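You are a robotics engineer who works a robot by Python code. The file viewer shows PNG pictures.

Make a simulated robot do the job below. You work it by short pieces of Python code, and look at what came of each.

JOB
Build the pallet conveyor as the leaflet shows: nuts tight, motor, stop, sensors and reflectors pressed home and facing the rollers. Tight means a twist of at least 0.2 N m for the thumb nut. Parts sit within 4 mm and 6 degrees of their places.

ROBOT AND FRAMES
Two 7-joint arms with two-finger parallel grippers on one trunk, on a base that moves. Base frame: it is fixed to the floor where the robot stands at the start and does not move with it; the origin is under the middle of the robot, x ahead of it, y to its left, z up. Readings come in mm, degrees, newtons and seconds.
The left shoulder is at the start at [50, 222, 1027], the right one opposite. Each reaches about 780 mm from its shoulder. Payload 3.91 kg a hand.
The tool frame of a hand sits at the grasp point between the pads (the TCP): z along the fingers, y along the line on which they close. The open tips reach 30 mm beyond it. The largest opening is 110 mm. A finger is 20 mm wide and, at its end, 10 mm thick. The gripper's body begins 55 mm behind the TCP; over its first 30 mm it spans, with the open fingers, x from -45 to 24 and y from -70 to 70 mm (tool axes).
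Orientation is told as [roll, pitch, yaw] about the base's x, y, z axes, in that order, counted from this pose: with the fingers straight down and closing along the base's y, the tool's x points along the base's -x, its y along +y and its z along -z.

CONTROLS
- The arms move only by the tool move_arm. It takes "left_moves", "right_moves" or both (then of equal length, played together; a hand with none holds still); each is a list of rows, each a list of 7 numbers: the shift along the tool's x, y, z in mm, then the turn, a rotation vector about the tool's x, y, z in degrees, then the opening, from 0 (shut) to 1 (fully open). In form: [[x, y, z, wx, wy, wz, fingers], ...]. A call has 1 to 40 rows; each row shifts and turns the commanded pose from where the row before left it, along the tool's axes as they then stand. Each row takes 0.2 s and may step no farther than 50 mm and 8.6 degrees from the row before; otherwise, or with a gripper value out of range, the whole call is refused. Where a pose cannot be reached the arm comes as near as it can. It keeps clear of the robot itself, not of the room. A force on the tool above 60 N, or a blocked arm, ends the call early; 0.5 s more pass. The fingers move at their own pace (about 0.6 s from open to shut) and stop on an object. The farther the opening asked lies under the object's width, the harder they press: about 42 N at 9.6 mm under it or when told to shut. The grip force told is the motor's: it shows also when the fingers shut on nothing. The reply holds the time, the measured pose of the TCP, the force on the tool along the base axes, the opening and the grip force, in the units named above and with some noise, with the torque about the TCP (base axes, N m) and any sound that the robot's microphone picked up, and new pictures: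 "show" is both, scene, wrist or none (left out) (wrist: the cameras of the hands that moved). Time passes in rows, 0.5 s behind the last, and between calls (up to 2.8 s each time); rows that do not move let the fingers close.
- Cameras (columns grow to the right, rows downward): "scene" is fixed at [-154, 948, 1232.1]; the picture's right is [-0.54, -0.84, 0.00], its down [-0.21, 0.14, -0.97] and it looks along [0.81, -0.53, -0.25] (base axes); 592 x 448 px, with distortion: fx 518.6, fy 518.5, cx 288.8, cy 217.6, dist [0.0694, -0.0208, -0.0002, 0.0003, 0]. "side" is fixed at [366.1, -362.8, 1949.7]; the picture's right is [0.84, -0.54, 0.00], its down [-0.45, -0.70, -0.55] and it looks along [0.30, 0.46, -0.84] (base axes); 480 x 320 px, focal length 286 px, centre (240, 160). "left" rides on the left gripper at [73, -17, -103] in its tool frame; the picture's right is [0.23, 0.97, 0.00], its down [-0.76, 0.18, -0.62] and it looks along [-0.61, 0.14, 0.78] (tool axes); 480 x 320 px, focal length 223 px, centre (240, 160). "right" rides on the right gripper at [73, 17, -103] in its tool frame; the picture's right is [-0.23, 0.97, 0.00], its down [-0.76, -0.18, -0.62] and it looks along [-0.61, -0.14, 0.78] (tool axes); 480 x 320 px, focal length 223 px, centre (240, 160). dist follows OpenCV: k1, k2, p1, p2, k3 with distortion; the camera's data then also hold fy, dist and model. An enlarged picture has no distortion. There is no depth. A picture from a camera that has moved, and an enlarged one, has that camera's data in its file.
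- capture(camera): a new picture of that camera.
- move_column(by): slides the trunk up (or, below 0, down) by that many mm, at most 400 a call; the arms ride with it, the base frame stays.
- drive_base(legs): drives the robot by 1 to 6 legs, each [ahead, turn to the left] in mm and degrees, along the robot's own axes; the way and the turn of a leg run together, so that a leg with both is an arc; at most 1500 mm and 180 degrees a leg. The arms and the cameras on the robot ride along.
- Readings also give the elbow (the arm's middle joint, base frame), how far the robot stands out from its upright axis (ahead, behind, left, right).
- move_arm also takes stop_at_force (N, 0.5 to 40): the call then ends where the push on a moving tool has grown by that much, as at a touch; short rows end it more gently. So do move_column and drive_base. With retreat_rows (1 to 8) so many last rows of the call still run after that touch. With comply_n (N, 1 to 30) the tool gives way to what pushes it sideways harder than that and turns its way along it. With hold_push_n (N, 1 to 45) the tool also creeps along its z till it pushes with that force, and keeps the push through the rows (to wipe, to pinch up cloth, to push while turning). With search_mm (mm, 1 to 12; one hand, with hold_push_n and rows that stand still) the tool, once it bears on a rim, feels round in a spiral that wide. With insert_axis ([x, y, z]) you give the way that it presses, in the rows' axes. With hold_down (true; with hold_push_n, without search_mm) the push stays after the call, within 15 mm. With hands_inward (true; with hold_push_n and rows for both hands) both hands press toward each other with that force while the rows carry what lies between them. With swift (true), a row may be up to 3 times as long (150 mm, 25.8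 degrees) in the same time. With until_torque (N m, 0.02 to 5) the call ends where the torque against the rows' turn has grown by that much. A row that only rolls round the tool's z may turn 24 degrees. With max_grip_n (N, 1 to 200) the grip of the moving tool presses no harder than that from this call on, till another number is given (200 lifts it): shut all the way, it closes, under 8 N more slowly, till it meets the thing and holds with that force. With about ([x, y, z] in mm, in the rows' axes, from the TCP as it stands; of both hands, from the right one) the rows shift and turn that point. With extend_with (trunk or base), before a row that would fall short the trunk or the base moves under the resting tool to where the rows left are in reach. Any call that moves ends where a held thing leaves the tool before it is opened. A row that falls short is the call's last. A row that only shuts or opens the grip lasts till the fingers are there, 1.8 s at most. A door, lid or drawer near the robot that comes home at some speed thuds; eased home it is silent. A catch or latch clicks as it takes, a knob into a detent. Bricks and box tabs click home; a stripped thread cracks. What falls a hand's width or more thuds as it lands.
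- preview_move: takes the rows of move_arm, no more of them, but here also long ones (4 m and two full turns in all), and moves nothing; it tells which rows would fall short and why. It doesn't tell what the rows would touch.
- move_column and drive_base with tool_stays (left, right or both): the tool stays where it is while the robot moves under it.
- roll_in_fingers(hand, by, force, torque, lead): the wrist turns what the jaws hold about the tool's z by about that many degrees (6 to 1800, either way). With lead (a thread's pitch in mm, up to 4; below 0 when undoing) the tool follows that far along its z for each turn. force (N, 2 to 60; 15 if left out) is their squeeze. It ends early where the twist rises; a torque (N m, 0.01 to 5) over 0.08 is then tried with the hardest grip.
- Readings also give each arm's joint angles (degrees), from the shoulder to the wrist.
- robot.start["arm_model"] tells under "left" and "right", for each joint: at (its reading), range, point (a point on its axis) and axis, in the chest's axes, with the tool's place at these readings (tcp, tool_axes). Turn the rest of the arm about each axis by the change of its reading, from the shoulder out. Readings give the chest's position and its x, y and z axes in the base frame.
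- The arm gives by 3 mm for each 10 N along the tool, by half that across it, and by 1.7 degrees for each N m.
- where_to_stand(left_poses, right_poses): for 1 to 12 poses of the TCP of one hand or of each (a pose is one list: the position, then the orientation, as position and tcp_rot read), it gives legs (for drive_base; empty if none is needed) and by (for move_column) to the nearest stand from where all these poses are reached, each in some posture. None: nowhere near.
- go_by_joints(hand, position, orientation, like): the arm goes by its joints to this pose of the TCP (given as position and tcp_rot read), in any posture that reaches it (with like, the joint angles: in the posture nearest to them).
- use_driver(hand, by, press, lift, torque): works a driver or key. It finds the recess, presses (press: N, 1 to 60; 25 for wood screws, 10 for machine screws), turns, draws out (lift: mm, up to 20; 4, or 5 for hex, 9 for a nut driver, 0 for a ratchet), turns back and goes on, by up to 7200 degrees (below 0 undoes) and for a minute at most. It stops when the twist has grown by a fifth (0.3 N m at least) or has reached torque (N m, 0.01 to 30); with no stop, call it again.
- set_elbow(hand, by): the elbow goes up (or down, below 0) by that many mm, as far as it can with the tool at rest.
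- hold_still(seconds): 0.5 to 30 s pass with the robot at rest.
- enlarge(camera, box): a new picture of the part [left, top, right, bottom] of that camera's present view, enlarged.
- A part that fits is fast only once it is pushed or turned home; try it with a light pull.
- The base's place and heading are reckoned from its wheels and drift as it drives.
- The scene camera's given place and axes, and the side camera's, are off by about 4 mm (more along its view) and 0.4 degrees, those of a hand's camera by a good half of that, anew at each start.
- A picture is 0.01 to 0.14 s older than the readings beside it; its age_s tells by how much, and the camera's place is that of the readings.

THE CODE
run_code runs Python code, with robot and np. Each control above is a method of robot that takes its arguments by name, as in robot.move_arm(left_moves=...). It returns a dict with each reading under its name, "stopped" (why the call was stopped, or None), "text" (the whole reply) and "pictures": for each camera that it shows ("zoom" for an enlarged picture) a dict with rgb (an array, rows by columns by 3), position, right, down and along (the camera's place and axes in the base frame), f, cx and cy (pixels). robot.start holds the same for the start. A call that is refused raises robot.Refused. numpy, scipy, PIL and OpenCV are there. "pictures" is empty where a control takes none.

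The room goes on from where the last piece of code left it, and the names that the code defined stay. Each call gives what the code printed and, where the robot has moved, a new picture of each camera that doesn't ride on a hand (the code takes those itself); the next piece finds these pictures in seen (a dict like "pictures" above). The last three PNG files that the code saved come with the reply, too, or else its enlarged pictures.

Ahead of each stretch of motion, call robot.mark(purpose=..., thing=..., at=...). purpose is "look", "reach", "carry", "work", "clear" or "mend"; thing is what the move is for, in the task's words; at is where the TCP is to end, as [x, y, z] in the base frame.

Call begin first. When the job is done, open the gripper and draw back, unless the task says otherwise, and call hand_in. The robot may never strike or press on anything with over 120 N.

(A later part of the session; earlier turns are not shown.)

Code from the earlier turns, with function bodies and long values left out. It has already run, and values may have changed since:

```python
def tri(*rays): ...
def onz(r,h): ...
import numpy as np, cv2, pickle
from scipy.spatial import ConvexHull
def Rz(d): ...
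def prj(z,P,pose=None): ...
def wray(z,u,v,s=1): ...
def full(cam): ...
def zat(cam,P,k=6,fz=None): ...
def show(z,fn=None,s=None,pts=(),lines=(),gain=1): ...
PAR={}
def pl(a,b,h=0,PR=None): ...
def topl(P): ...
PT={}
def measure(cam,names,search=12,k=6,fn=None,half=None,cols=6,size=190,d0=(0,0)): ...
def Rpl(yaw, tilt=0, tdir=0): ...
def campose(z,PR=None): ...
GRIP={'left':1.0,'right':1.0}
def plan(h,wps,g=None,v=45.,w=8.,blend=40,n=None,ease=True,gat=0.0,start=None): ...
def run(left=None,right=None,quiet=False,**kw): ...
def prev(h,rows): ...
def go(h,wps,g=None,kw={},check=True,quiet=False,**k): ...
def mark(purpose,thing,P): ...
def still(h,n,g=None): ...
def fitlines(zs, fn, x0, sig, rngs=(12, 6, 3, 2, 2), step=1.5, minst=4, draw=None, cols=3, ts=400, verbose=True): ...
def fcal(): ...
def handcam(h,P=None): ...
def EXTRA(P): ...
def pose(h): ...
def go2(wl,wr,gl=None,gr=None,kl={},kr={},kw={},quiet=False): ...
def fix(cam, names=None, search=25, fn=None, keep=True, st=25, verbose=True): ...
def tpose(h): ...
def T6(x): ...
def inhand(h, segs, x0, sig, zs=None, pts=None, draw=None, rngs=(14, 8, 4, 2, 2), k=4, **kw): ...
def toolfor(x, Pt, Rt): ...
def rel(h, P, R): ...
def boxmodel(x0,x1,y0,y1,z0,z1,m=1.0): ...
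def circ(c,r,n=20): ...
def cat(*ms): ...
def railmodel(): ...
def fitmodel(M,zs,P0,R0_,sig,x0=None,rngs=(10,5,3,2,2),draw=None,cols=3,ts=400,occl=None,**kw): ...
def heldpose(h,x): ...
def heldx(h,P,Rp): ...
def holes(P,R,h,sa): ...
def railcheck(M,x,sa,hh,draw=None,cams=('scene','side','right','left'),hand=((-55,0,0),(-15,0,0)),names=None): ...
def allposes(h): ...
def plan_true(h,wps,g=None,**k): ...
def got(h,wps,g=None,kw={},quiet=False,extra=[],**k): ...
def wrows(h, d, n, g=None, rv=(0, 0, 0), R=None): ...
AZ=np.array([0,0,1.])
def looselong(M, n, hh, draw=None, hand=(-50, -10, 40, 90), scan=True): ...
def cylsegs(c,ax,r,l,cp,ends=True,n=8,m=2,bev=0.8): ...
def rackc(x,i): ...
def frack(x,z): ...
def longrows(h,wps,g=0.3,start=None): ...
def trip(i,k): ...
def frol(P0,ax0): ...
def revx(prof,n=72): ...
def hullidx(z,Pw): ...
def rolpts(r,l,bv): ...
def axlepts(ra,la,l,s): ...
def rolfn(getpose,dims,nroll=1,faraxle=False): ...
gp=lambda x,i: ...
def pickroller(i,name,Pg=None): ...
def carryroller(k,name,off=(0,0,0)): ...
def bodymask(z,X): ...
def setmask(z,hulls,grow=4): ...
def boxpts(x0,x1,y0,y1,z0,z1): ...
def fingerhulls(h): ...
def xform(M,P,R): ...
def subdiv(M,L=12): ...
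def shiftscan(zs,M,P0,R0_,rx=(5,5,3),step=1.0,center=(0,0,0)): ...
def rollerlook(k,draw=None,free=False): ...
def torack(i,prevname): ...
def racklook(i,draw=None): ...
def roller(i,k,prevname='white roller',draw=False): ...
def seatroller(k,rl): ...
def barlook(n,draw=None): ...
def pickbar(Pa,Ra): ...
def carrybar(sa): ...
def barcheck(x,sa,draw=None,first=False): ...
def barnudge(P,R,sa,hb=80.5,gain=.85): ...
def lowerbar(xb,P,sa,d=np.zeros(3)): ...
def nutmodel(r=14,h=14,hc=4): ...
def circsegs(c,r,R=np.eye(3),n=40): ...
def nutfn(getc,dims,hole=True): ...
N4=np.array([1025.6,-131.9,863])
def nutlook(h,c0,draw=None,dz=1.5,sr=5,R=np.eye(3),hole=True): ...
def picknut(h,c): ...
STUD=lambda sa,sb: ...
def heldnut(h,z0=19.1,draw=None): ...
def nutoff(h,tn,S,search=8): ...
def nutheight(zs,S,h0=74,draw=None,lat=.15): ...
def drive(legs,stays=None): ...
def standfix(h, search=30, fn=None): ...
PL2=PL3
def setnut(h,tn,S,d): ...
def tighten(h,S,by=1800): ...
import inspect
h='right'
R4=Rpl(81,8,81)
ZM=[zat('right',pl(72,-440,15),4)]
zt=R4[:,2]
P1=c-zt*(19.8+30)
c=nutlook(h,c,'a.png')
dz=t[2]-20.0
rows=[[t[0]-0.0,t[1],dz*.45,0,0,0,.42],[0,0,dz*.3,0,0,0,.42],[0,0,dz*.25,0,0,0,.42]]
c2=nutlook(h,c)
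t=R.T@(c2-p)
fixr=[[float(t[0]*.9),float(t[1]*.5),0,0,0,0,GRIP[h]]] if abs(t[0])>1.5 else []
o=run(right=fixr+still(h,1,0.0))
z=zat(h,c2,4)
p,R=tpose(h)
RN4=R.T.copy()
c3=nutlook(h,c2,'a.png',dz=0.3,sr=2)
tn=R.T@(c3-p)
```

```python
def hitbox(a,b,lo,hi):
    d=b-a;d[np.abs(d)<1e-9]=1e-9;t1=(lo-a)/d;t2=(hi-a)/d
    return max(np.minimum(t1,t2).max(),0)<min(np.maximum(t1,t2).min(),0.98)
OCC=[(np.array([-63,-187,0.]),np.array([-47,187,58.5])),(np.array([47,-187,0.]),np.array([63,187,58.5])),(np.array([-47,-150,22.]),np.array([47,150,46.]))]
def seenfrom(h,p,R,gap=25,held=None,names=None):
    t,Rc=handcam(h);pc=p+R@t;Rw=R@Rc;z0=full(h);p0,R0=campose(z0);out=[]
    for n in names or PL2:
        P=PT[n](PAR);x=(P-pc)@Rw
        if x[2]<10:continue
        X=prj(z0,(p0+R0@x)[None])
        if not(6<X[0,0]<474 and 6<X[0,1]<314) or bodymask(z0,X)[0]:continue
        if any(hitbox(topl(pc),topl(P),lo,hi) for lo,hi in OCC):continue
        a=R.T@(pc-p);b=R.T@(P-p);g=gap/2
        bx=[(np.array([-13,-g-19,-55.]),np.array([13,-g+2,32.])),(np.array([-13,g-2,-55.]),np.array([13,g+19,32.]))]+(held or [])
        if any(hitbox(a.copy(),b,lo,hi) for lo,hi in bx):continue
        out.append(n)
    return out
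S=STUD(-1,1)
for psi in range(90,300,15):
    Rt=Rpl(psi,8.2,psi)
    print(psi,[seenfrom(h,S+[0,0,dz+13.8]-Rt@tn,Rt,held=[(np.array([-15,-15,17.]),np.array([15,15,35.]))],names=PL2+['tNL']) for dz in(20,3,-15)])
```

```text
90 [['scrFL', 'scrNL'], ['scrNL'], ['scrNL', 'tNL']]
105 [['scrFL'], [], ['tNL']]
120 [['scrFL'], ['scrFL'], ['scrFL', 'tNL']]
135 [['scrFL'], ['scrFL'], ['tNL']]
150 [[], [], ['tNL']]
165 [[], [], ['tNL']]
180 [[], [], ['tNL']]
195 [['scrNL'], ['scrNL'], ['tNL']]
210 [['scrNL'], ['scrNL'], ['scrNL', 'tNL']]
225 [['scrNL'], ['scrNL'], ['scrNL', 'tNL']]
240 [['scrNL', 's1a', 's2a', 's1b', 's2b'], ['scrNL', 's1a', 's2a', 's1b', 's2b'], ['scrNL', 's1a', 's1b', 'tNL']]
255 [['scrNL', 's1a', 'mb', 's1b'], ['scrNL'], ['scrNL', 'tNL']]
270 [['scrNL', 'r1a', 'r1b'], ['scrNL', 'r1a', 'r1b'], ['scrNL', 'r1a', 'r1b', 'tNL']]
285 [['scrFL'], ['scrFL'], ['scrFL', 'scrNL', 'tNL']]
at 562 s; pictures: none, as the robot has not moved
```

```python
mark('carry','thumb nut',S+[0,0,14])
p,R=tpose(h)
Rt=Rz(240-81)@R   # keeps the nut upright
Pt=S+[0,0,20+13.8]-Rt@tn
wps=[(p-R[:,2]*45,None),(pl(200,-490,110),Rz(8)@R),(pl(70,-300,140),Rz(50)@R),(pl(5,-40,140),Rz(105)@R),(Pt+[0,0,12]+Rz(PAR['pl.th'])@[6,-20,0],Rz(153)@R),(Pt,Rt)]
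o=go(h,wps,blend=40)
fix(h,names=PL2,search=40,fn='b.png');allposes(h)
z=full(h);show(z,'a.png',pts=[S]+[PT[n](PAR) for n in PL2])
```

```text
t=567.0 stop=None
 right p=[550.3, 440.7, 991.5] r=[-0.1, -8.2, -108.9] F=[1.0, -0.2, -0.5] T=[0.01, 0.03, 0.0] gap=24.5 gf=42.2
    q=[99.7, -5.0, -85.3, 84.7, -73.9, 99.2, 55.8] elbow=[711.7, 221.6, 1151.0]
 base=[335.3, 167.7, 35.5] chest=[331.4, 168.2, 1101.9]
 >> right joints allow a turn about the tool's z of: [150.0, -230.0]
 >> stops so far: 1
   plate coords right [-52.05 178.69 130.55] rpy [  -0.1    -8.18 -120.16]
view (100, 'right') n 5 med mm 0.03 worst s1a 0.04
right ['scrNL', 's1a', 's2a', 's1b', 's2b']
V62.tx=-4.73(0.39) V62.rx=-0.04(0.10) V62.ty=-1.55(0.35) V62.ry=-0.03(0.06) V62.tz=-0.43(0.33) V62.rz=0.01(0.04)
tcp  [-53.21 178.74 131.08] [  -0.1    -8.2  -119.97]
cam  [-52.05 178.69 130.55] [  -0.1    -8.18 -120.16]
true [-54.62 182.92 129.63] [  -0.12   -8.21 -120.18]
at 567 s; pictures: scene, side, b.png, a.png
```

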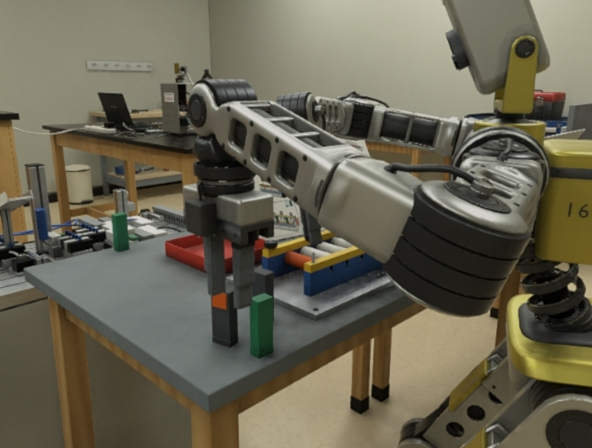

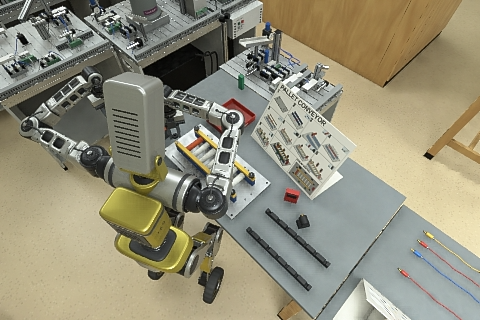

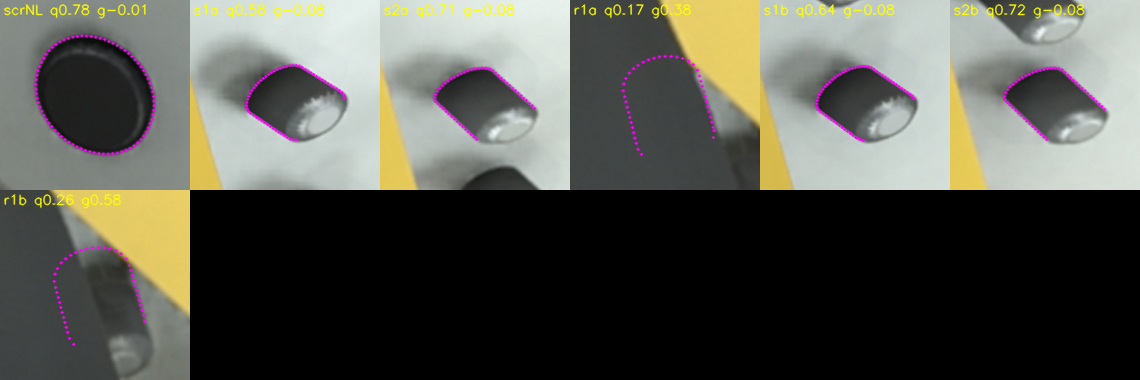

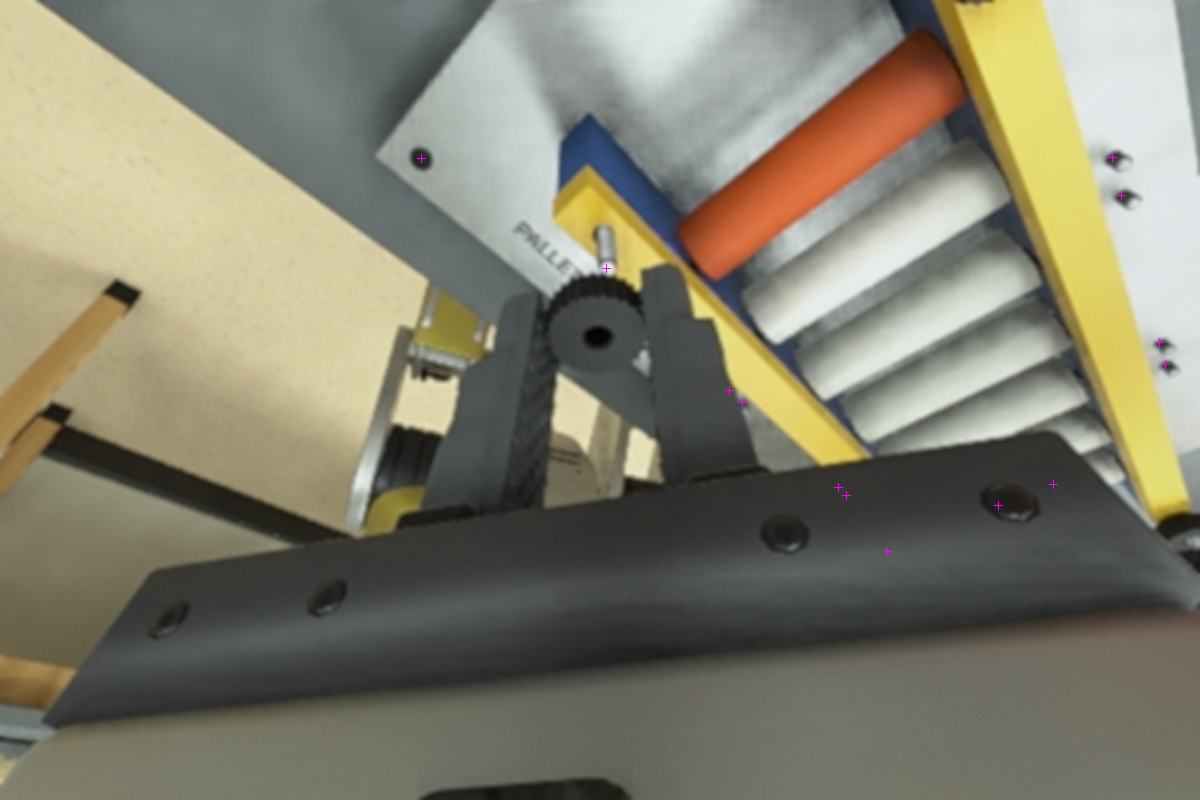

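```python
def held4(draw=None):
    p,R=tpose(h);c=nutlook(h,p+R@tn,draw,dz=0.05,sr=2,R=R@RN4);return R.T@(c-p)
def off4(search=30):
    v=fix(h,search=search,verbose=False);p,R=tpose(h);b=p+R@(tn+RN4@[0,0,-13.8]);d=Rz(-PAR['pl.th'])@(b-S)
    print(' nut bottom from stud tip',np.round(d,2),'nut axis',np.round(Rz(-PAR['pl.th'])@R@RN4[:,2],3),v);return b-S
tn=held4('a.png');d=off4()
o=run(right=wrows(h,-d*[.95,.95,0]-(d[2]-3)*AZ*.6,1)+wrows(h,-(d[2]-3)*AZ*.4,1),quiet=True)
d=off4()
```

```text
fit [-0.01 -0.27 -0.  ] sd [0.05 0.06 0.05] n 107 inl 0.41 med mm 0.140
 nut top in tool [-1.1  -0.24 18.88] plate [-56.76 179.79 111.1 ]
 nut bottom from stud tip [-1.38  3.67 19.8 ] nut axis [-0.003  0.002  1.   ] V62
 nut bottom from stud tip [-0.74  0.21  3.21] nut axis [-0.002  0.002  1.   ] V63
at 568 s; pictures: scene, side, a.png
```

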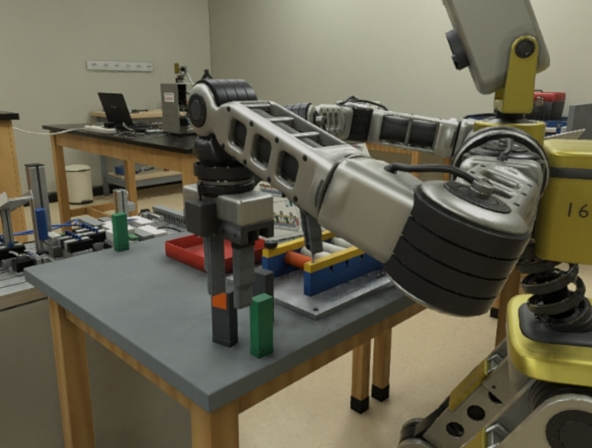

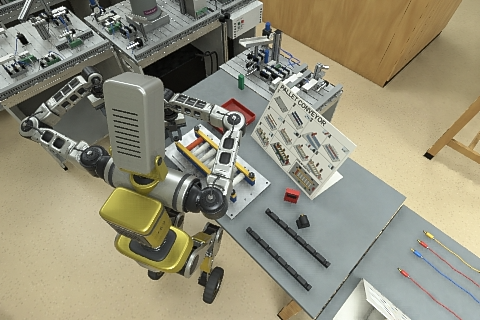

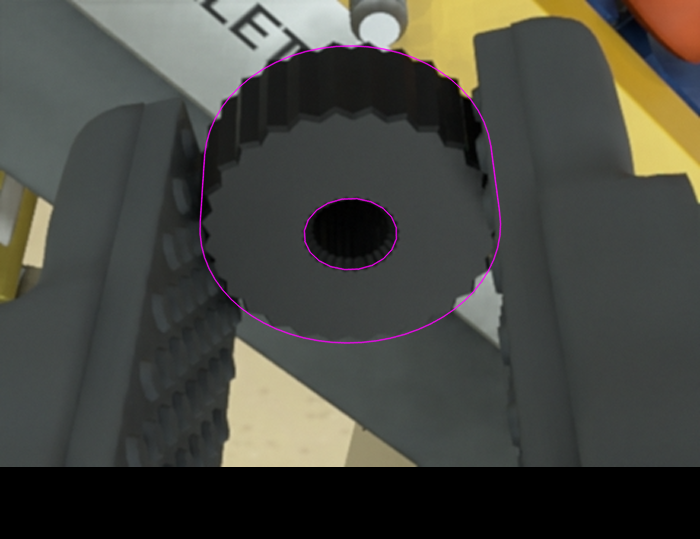

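```python
o=run(right=wrows(h,-d*[.8,.8,0]-1.5*AZ,1)+wrows(h,-(d[2]-1.5+10)*AZ,5)+wrows(h,-6.5*AZ,5),stop_at_force=6,quiet=True);print(o['stopped'],o[h+'_ft_force'])
d=off4();t2=held4('a.png');print(t2-tn)
```

```text
None [-0.5, -1.6, 2.2]
 nut bottom from stud tip [ -0.03  -0.5  -14.54] nut axis [-0.001 -0.001  1.   ] V64
fit [ 0.05  0.08 -0.  ] sd [0.06 0.06 0.05] n 115 inl 0.37 med mm 0.173
 nut top in tool [-1.   -0.22 18.87] plate [-55.32 175.66  76.76]
[ 0.096  0.021 -0.011]
at 570 s; pictures: scene, side, a.png
```

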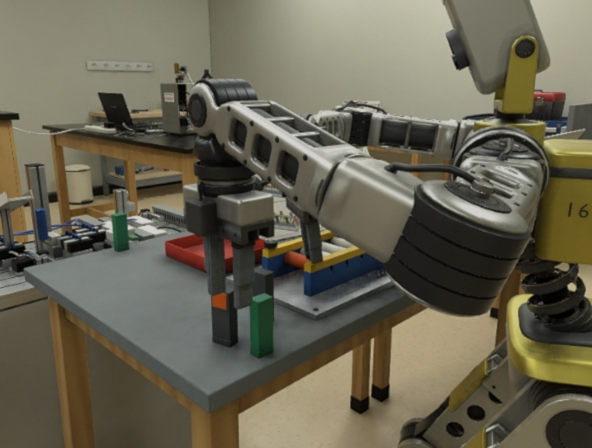

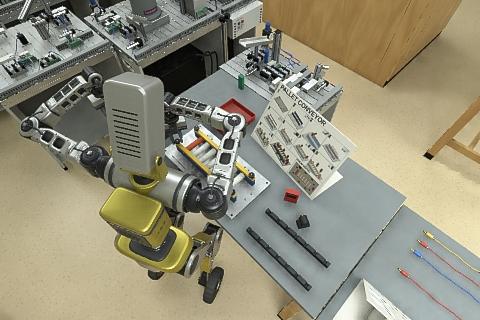

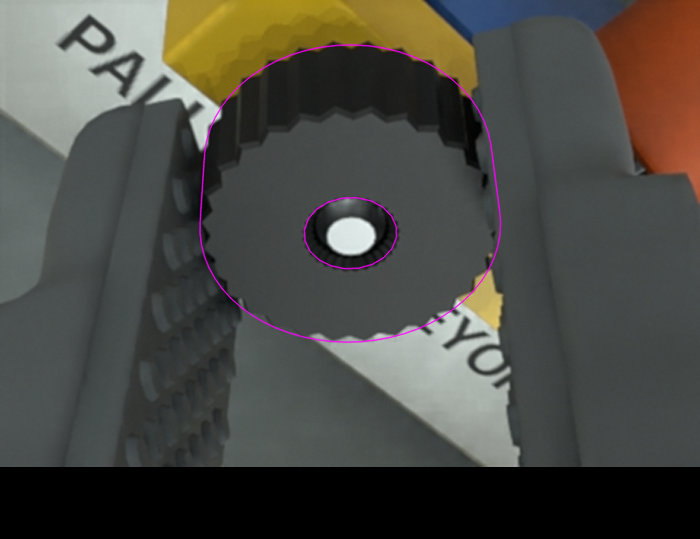

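```python
mark('work','thumb nut',S+[0,0,18])
def gotrue(h,wps,**k):
    # like go, but the goals are meant for the visually fixed pose
    st=tpose(h);rows=plan(h,wps,start=st,**{a:b for a,b in k.items() if a not in('kw','pre','post')})
    return run(**{h:k.get('pre',[])+rows+k.get('post',[])},quiet=True,**k.get('kw',{}))
pre=still(h,1,0.32);GRIP[h]=0.32
o=gotrue(h,[(pl(*topl(S)[:2],95.2),Rpl(240))],pre=pre,w=4.2)
fix(h,search=30,verbose=False);allposes(h);print(o['right_ft_force'],o['right_finger_gap'])
nutheight([setmask(zat(h,S,5),fingerhulls(h),3)],S,draw='a.png',lat=.3,h0=76)
```

```text
tcp  [-53.67 172.2   95.28] [   0.1    -0.2  -119.57]
cam  [-53.32 173.85  94.75] [   0.07   -0.23 -119.64]
true [-54.61 175.9   95.29] [  -0.     -0.19 -119.67]
[-0.3, 0.1, 0.1] 35.3
fit [ 0.79 -0.05  2.13] sd [0.07 0.11 0.22] n 195 inl 0.33 med mm 0.187
 nut top h=78.13 (seated 72.3)
at 571 s; pictures: scene, side, a.png
```

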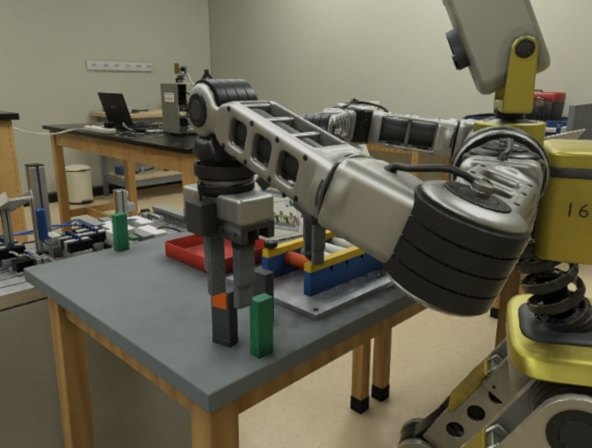

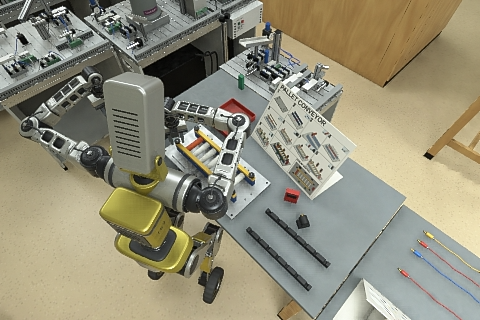

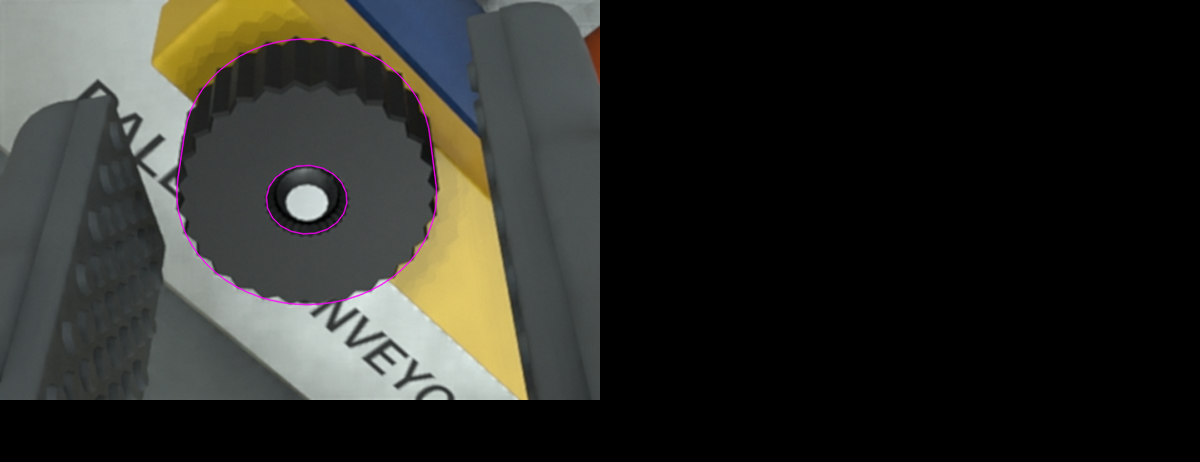

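```python
hh=tighten('right',S)
```

```text
t=638.9 stop=None
 right p=[549.6, 434.1, 952.7] r=[-0.5, -0.1, 160.5] F=[0.01, 0.14, -0.02] T=[-0.01, -0.01, 0.01] gap=38.9 gf=0.1
    q=[100.5, -0.5, -92.0, 96.3, -80.2, 86.4, 151.2] elbow=[725.5, 204.5, 1154.7]
 base=[335.3, 167.7, 35.5] chest=[331.4, 168.2, 1101.9]
 >> stops so far: 1
 >> fingers rolled: 1170.0
 >> strokes: 8
tcp  [-55.16 172.39  92.28] [ -0.5   -0.1  149.43]
cam  [-54.1  173.1   90.37] [ -0.6   -0.16 149.35]
true [-55.26 175.24  92.12] [ -0.65  -0.26 149.33]
fit [ 0.02 -0.02 -0.01] sd [0.04 0.04 0.1 ] n 193 inl 0.24 med mm 0.244
 nut top h=72.99 (seated 72.3)
at 639 s; pictures: scene, side, a.png
```

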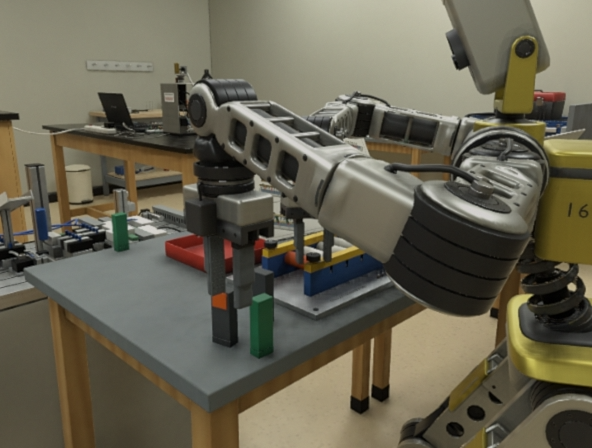

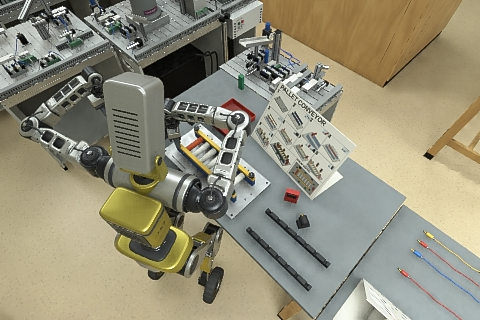

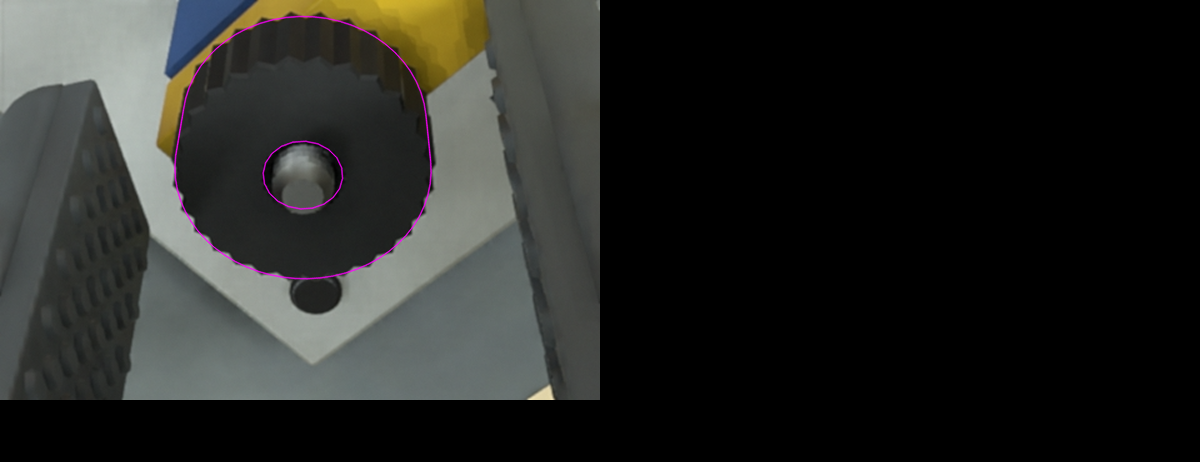

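```python
hh=tighten('right',S,720)
```

```text
t=681.0 stop=it turns too hard, or the strokes slip, at about 0.33 N m
 right p=[551.2, 433.6, 952.0] r=[-0.3, 1.0, -125.4] F=[-0.21, -0.24, -0.07] T=[0.0, -0.02, 0.0] gap=39.5 gf=0.0
    q=[97.4, -0.2, -89.2, 96.8, -83.4, 89.4, 77.9] elbow=[730.3, 202.6, 1140.0]
 base=[335.3, 167.7, 35.5] chest=[331.4, 168.2, 1101.9]
 >> stops so far: 1
 >> fingers rolled: 260.0
 >> strokes: 5
 >> stopped: it turns too hard, or the strokes slip, at about 0.33 N m
tcp  [-53.69 171.59  91.58] [  -0.3     1.   -136.47]
cam  [-52.77 172.87  91.78] [  -0.38    0.97 -136.53]
true [-53.9  175.47  92.55] [  -0.47    0.99 -136.58]
fit [ 0.08 -0.1  -0.05] sd [0.04 0.04 0.12] n 147 inl 0.19 med mm 0.358
 nut top h=72.95 (seated 72.3)
at 681 s; pictures: scene, side, a.png
```

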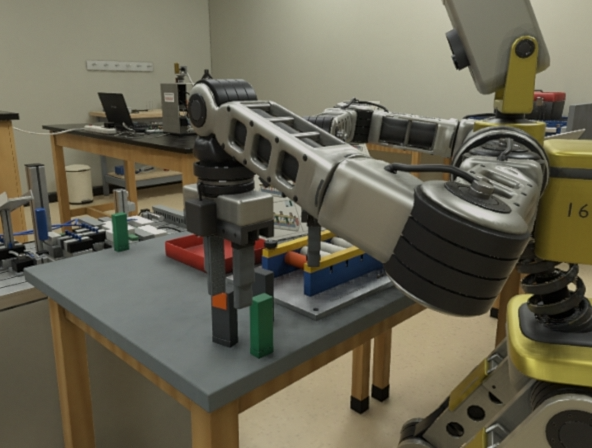

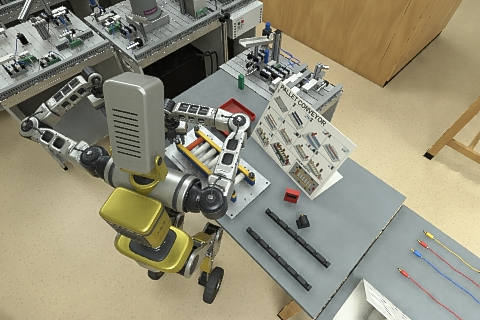

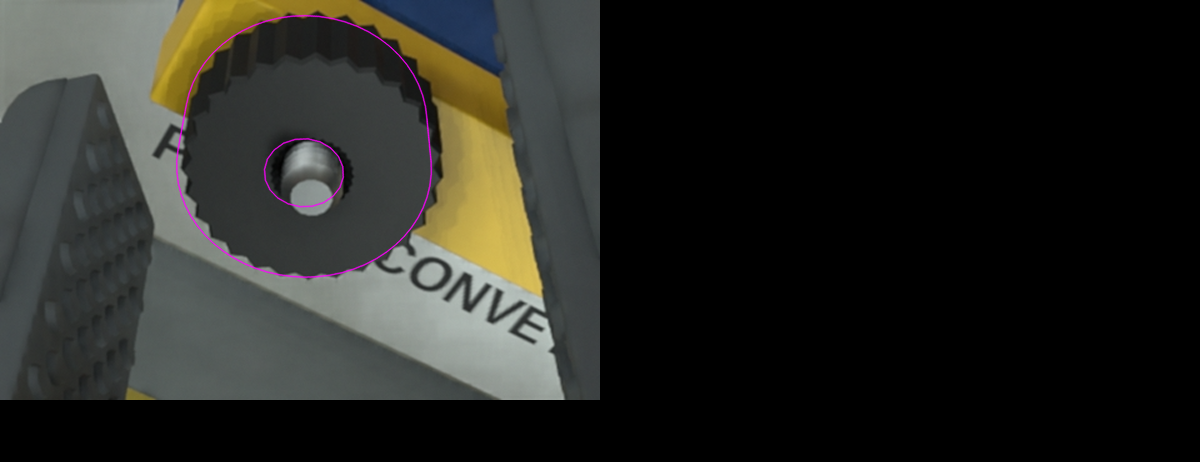

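```python
z=zat('side',pl(270,-220,110),4);show(z,'a.png')
```

```text
at 681 s; pictures: a.png
```

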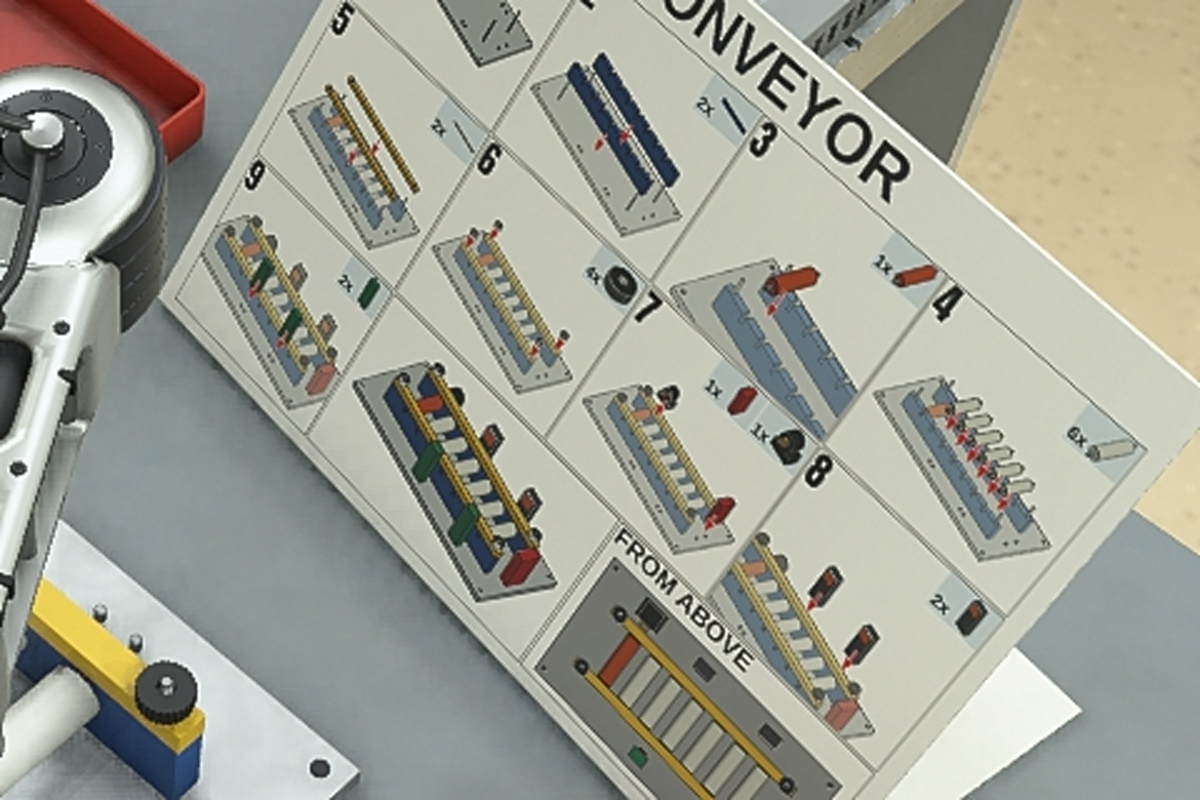

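```python
show(ZM[1],'a.png',gain=2.2);show(ZM[0],'b.png',gain=1.8)
import inspect
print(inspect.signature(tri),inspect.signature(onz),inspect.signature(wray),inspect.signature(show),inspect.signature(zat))
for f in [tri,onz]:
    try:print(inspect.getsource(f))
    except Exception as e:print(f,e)
```

```text
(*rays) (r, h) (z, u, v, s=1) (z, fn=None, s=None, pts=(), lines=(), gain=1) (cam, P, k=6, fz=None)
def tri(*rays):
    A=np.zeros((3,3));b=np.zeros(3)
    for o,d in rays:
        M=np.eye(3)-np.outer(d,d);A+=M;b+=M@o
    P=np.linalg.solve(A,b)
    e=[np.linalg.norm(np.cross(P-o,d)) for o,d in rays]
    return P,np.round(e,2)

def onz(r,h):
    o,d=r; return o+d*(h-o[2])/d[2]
at 681 s; pictures: a.png, b.png
```

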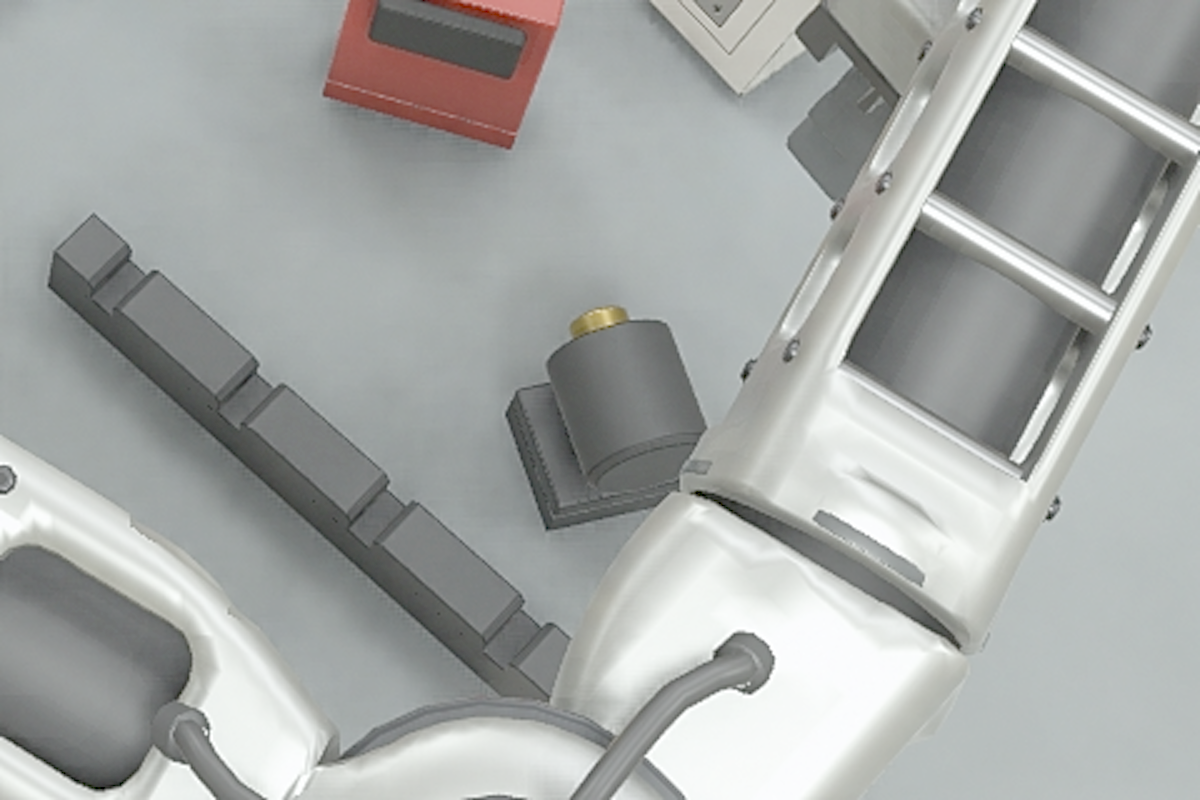

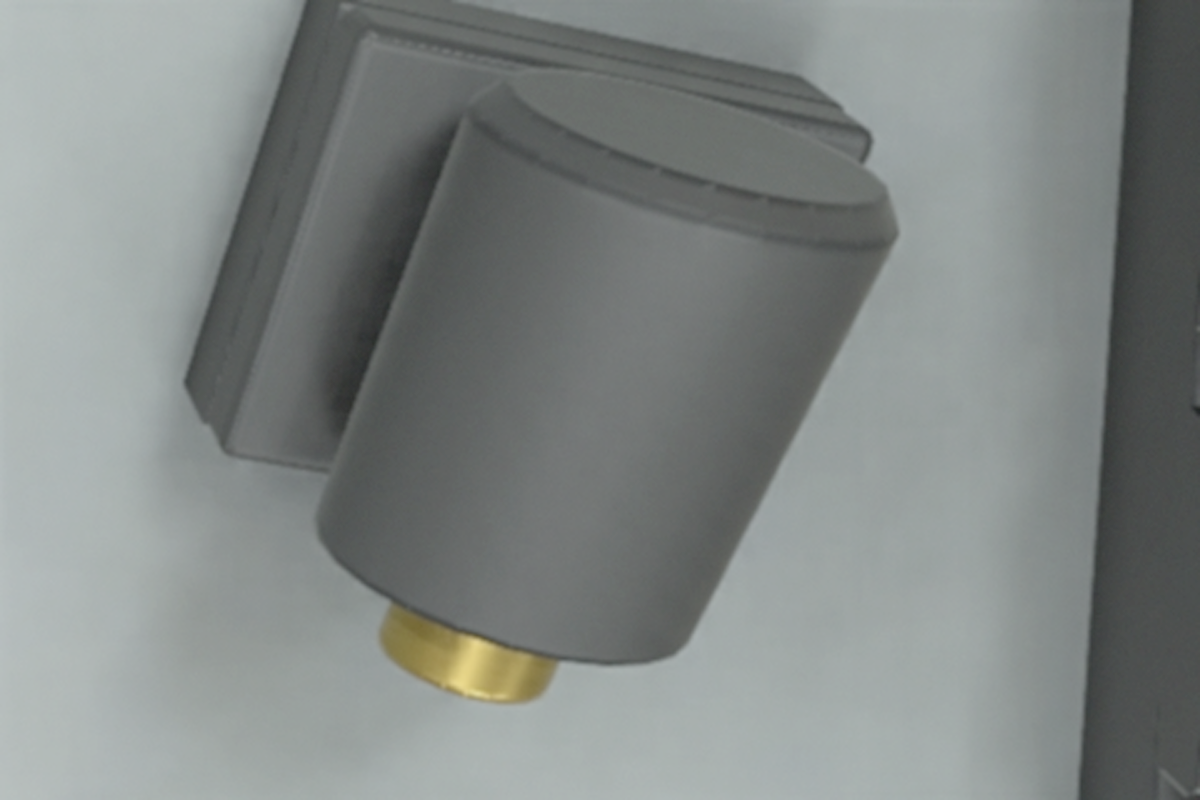

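```python
def rayhit(cp,Q,eq,eps=0.4):
    # which of the points Q are hidden from cp by the convex body with planes eq
    D=Q-cp;L=np.linalg.norm(D,axis=1);D=D/L[:,None];a=eq[:,:3]@cp+eq[:,3]+0.15;b=D@eq[:,:3].T
    with np.errstate(divide='ignore',invalid='ignore'):t=-a[None]/b
    t0=np.where(b<0,t,-np.inf).max(1);t1=np.where(b>0,t,np.inf).min(1)
    return (t0<t1)&(t0<L-eps)&(t1>0)
def boxP(x0,x1,y0,y1,z0,z1): return ('box',np.array([[x,y,z] for x in(x0,x1) for y in(y0,y1) for z in(z0,z1)],float))
def revP(prof,hc,yc=0,n=48): return ('rev',revx(prof,n)+[0,yc,hc])
BE=[(i,j) for i in range(8) for j in range(i+1,8) if bin(i^j).count('1')==1]
def partfn(pieces,getpose,hulls=None,seg=3.,skip=None):
    # pieces(x)-> list of convex pieces in the part frame ; getpose(x,z)->(P,R)
    cache={}
    def fn(x,z):
        P,R=getpose(x,z);pc=pieces(x);V=np.vstack([q for k,q in pc])@R.T+P
        if id(z) not in cache:
            cp=campose(z)[0];off=np.r_[0,np.cumsum([len(q) for k,q in pc])];E=[]
            eqs=[ConvexHull(V[off[i]:off[i+1]]).equations for i in range(len(pc))]+[ConvexHull(Hh).equations for Hh in (hulls(z) if hulls else [])]
            for i,(k,q) in enumerate(pc):
                ed=np.array(BE) if k=='box' else hullidx(z,V[off[i]:off[i+1]])
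                for a,b in ed+off[i]:
                    L=np.linalg.norm(V[a]-V[b]);m=min(1.0/L,.3) if k=='box' else 0;n=max(1,int(L/seg));t=np.linspace(m,1-m,n+1)
                    if k=='box' and L<2.5:continue
                    E+=[(a,b,t0,t1) for t0,t1 in zip(t[:-1],t[1:])]
            E=np.array(E);a=E[:,0].astype(int);b=E[:,1].astype(int);tm=(E[:,2]+E[:,3])[:,None]/2;Q=V[a]*(1-tm)+V[b]*tm;ok=np.ones(len(E),bool)
            for eq in eqs:ok&=~rayhit(cp,Q,eq)
            if skip is not None:ok&=~skip((Q-P)@R,z)
            cache[id(z)]=(a[ok],b[ok],E[ok,2][:,None],E[ok,3][:,None])
        a,b,t0,t1=cache[id(z)];return np.stack([V[a]*(1-t0)+V[b]*t0,V[a]*(1-t1)+V[b]*t1],1)
    fn.cache=cache;return fn
def motorP(d):
    D,W,h1,ins,h2,r,hc,xb,xf,rs,xs=d
    return [boxP(-D,D,-W,W,0,h1),boxP(-D+ins,D-ins,-W+ins,W-ins,h1,h2),revP([(r-1.8,xb),(r,xb+1.8),(r,xf-1.8),(r-1.8,xf)],hc),revP([(rs,xf),(rs,xs-.5),(rs-.5,xs)],hc)]
zs_=zat('side',pl(72,-440,15),6);ZM[1]=zs_
TZ=pl(0,0,-11.9)[2]
for z,uv in[(ZM[0],(185,385)),(ZM[0],(800,76)),(ZM[1],(549,528)),(ZM[1],(505,412))]:print(np.round(topl(onz(wray(z,*uv,2.5),TZ)),1))
print(topl(tri(wray(ZM[0],467,665,2.5),wray(ZM[1],598,318,2.5))[0]),topl(tri(wray(ZM[0],700,140,2.5),wray(ZM[1],652,468,2.5))[0]))
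```

```text
[ 102.  -443.3  -11.9]
[  45.8 -448.3  -11.9]
[  46.1 -448.7  -11.9]
[  63.  -420.   -11.9]
[  86.664 -424.935   22.282] [  64.5   -460.411   21.349]
at 681 s; pictures: 2727_zoom.png
```

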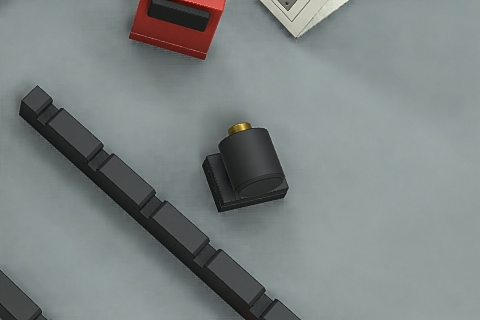

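```python
def tabpose(a,b,yaw,hh=-11.9): return pl(a,b,hh),Rz(PAR['pl.th']+yaw)
x0=np.array([74,-445.9,59,-11.9, 16.6,22.7,10,.5,16,17.3,34,-17,18,6.5,25])
sig=[3,3,3,.6, 1.5,1.5,1,.3,2,1.5,2,2,2,1,2]
fn=partfn(lambda x:motorP(x[4:]),lambda x,z:tabpose(*x[:4]))
x=fitlines(ZM,fn,x0,sig,rngs=(10,6,4),step=1,minst=2)
fn.cache.clear()
x=fitlines(ZM,fn,x,sig,rngs=(4,3,2,2),step=1,minst=2,draw='a.png',cols=2,ts=800)
XM=x.copy()
```

```text
fit [  73.84 -445.74   58.65  -12.29   16.84   22.88   10.75    0.26   17.75   17.04   33.21  -17.03   17.81    7.86   25.35] sd [0.06 0.08 0.11 0.32 0.07 0.1  0.32 0.06 0.31 0.04 0.33 0.11 0.12 0.12 0.15] n 844 inl 0.55 med mm 0.300
fit [  73.84 -445.77   58.48  -12.45   16.83   22.81   10.79    0.14   18.25   17.03   33.41  -17.01   17.78    7.86   25.41] sd [0.06 0.09 0.13 0.35 0.08 0.1  0.34 0.06 0.35 0.04 0.35 0.12 0.14 0.13 0.16] n 748 inl 0.69 med mm 0.159
at 681 s; pictures: a.png
```

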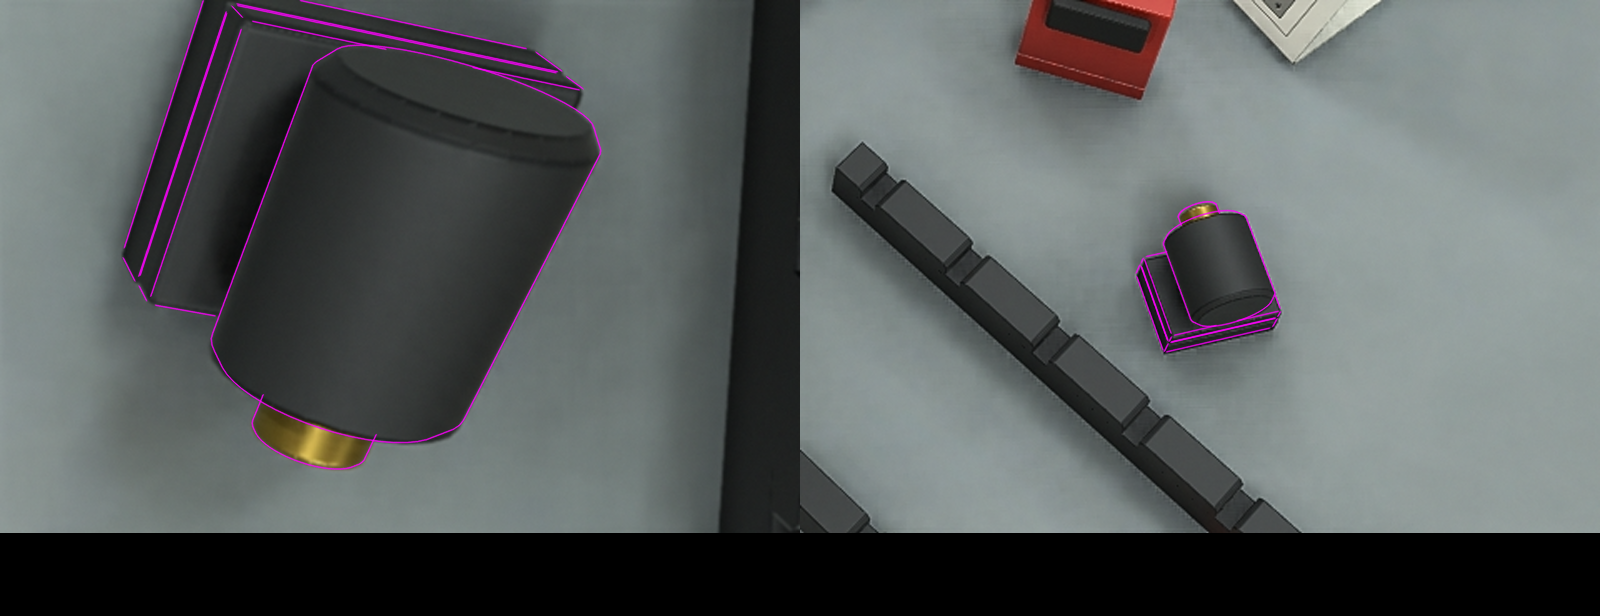

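```python
for uv in[(1085,790),(1130,10)]:print('rack edge',np.round(topl(onz(wray(ZM[0],*uv,2.5),TZ)),1))
ZS=[zat('side',pl(121,-344,25),6)];show(ZS[0],'a.png',gain=1.3)
z=zat('scene',pl(121,-344,25),6);show(z,'b.png')
Pm,Rm=tabpose(*XM[:3])
p,R=pose(h);a=topl(p)
wps=[(pl(a[0],a[1],135),None),(pl(30,-20,138),Rpl(165)),(pl(68,-230,138),Rpl(115)),(pl(73,-410,130),Rpl(68)),(Pm+[0,0,34+52],Rpl(XM[2]))]
rows=plan(h,wps,0.56,gat=1.0,blend=35);print(len(rows),prev(h,rows))
```

```text
rack edge [  17.7 -363.2  -11.9]
rack edge [  18.6 -442.8  -11.9]
24 True
at 681 s; pictures: scene, side, a.png, b.png
```

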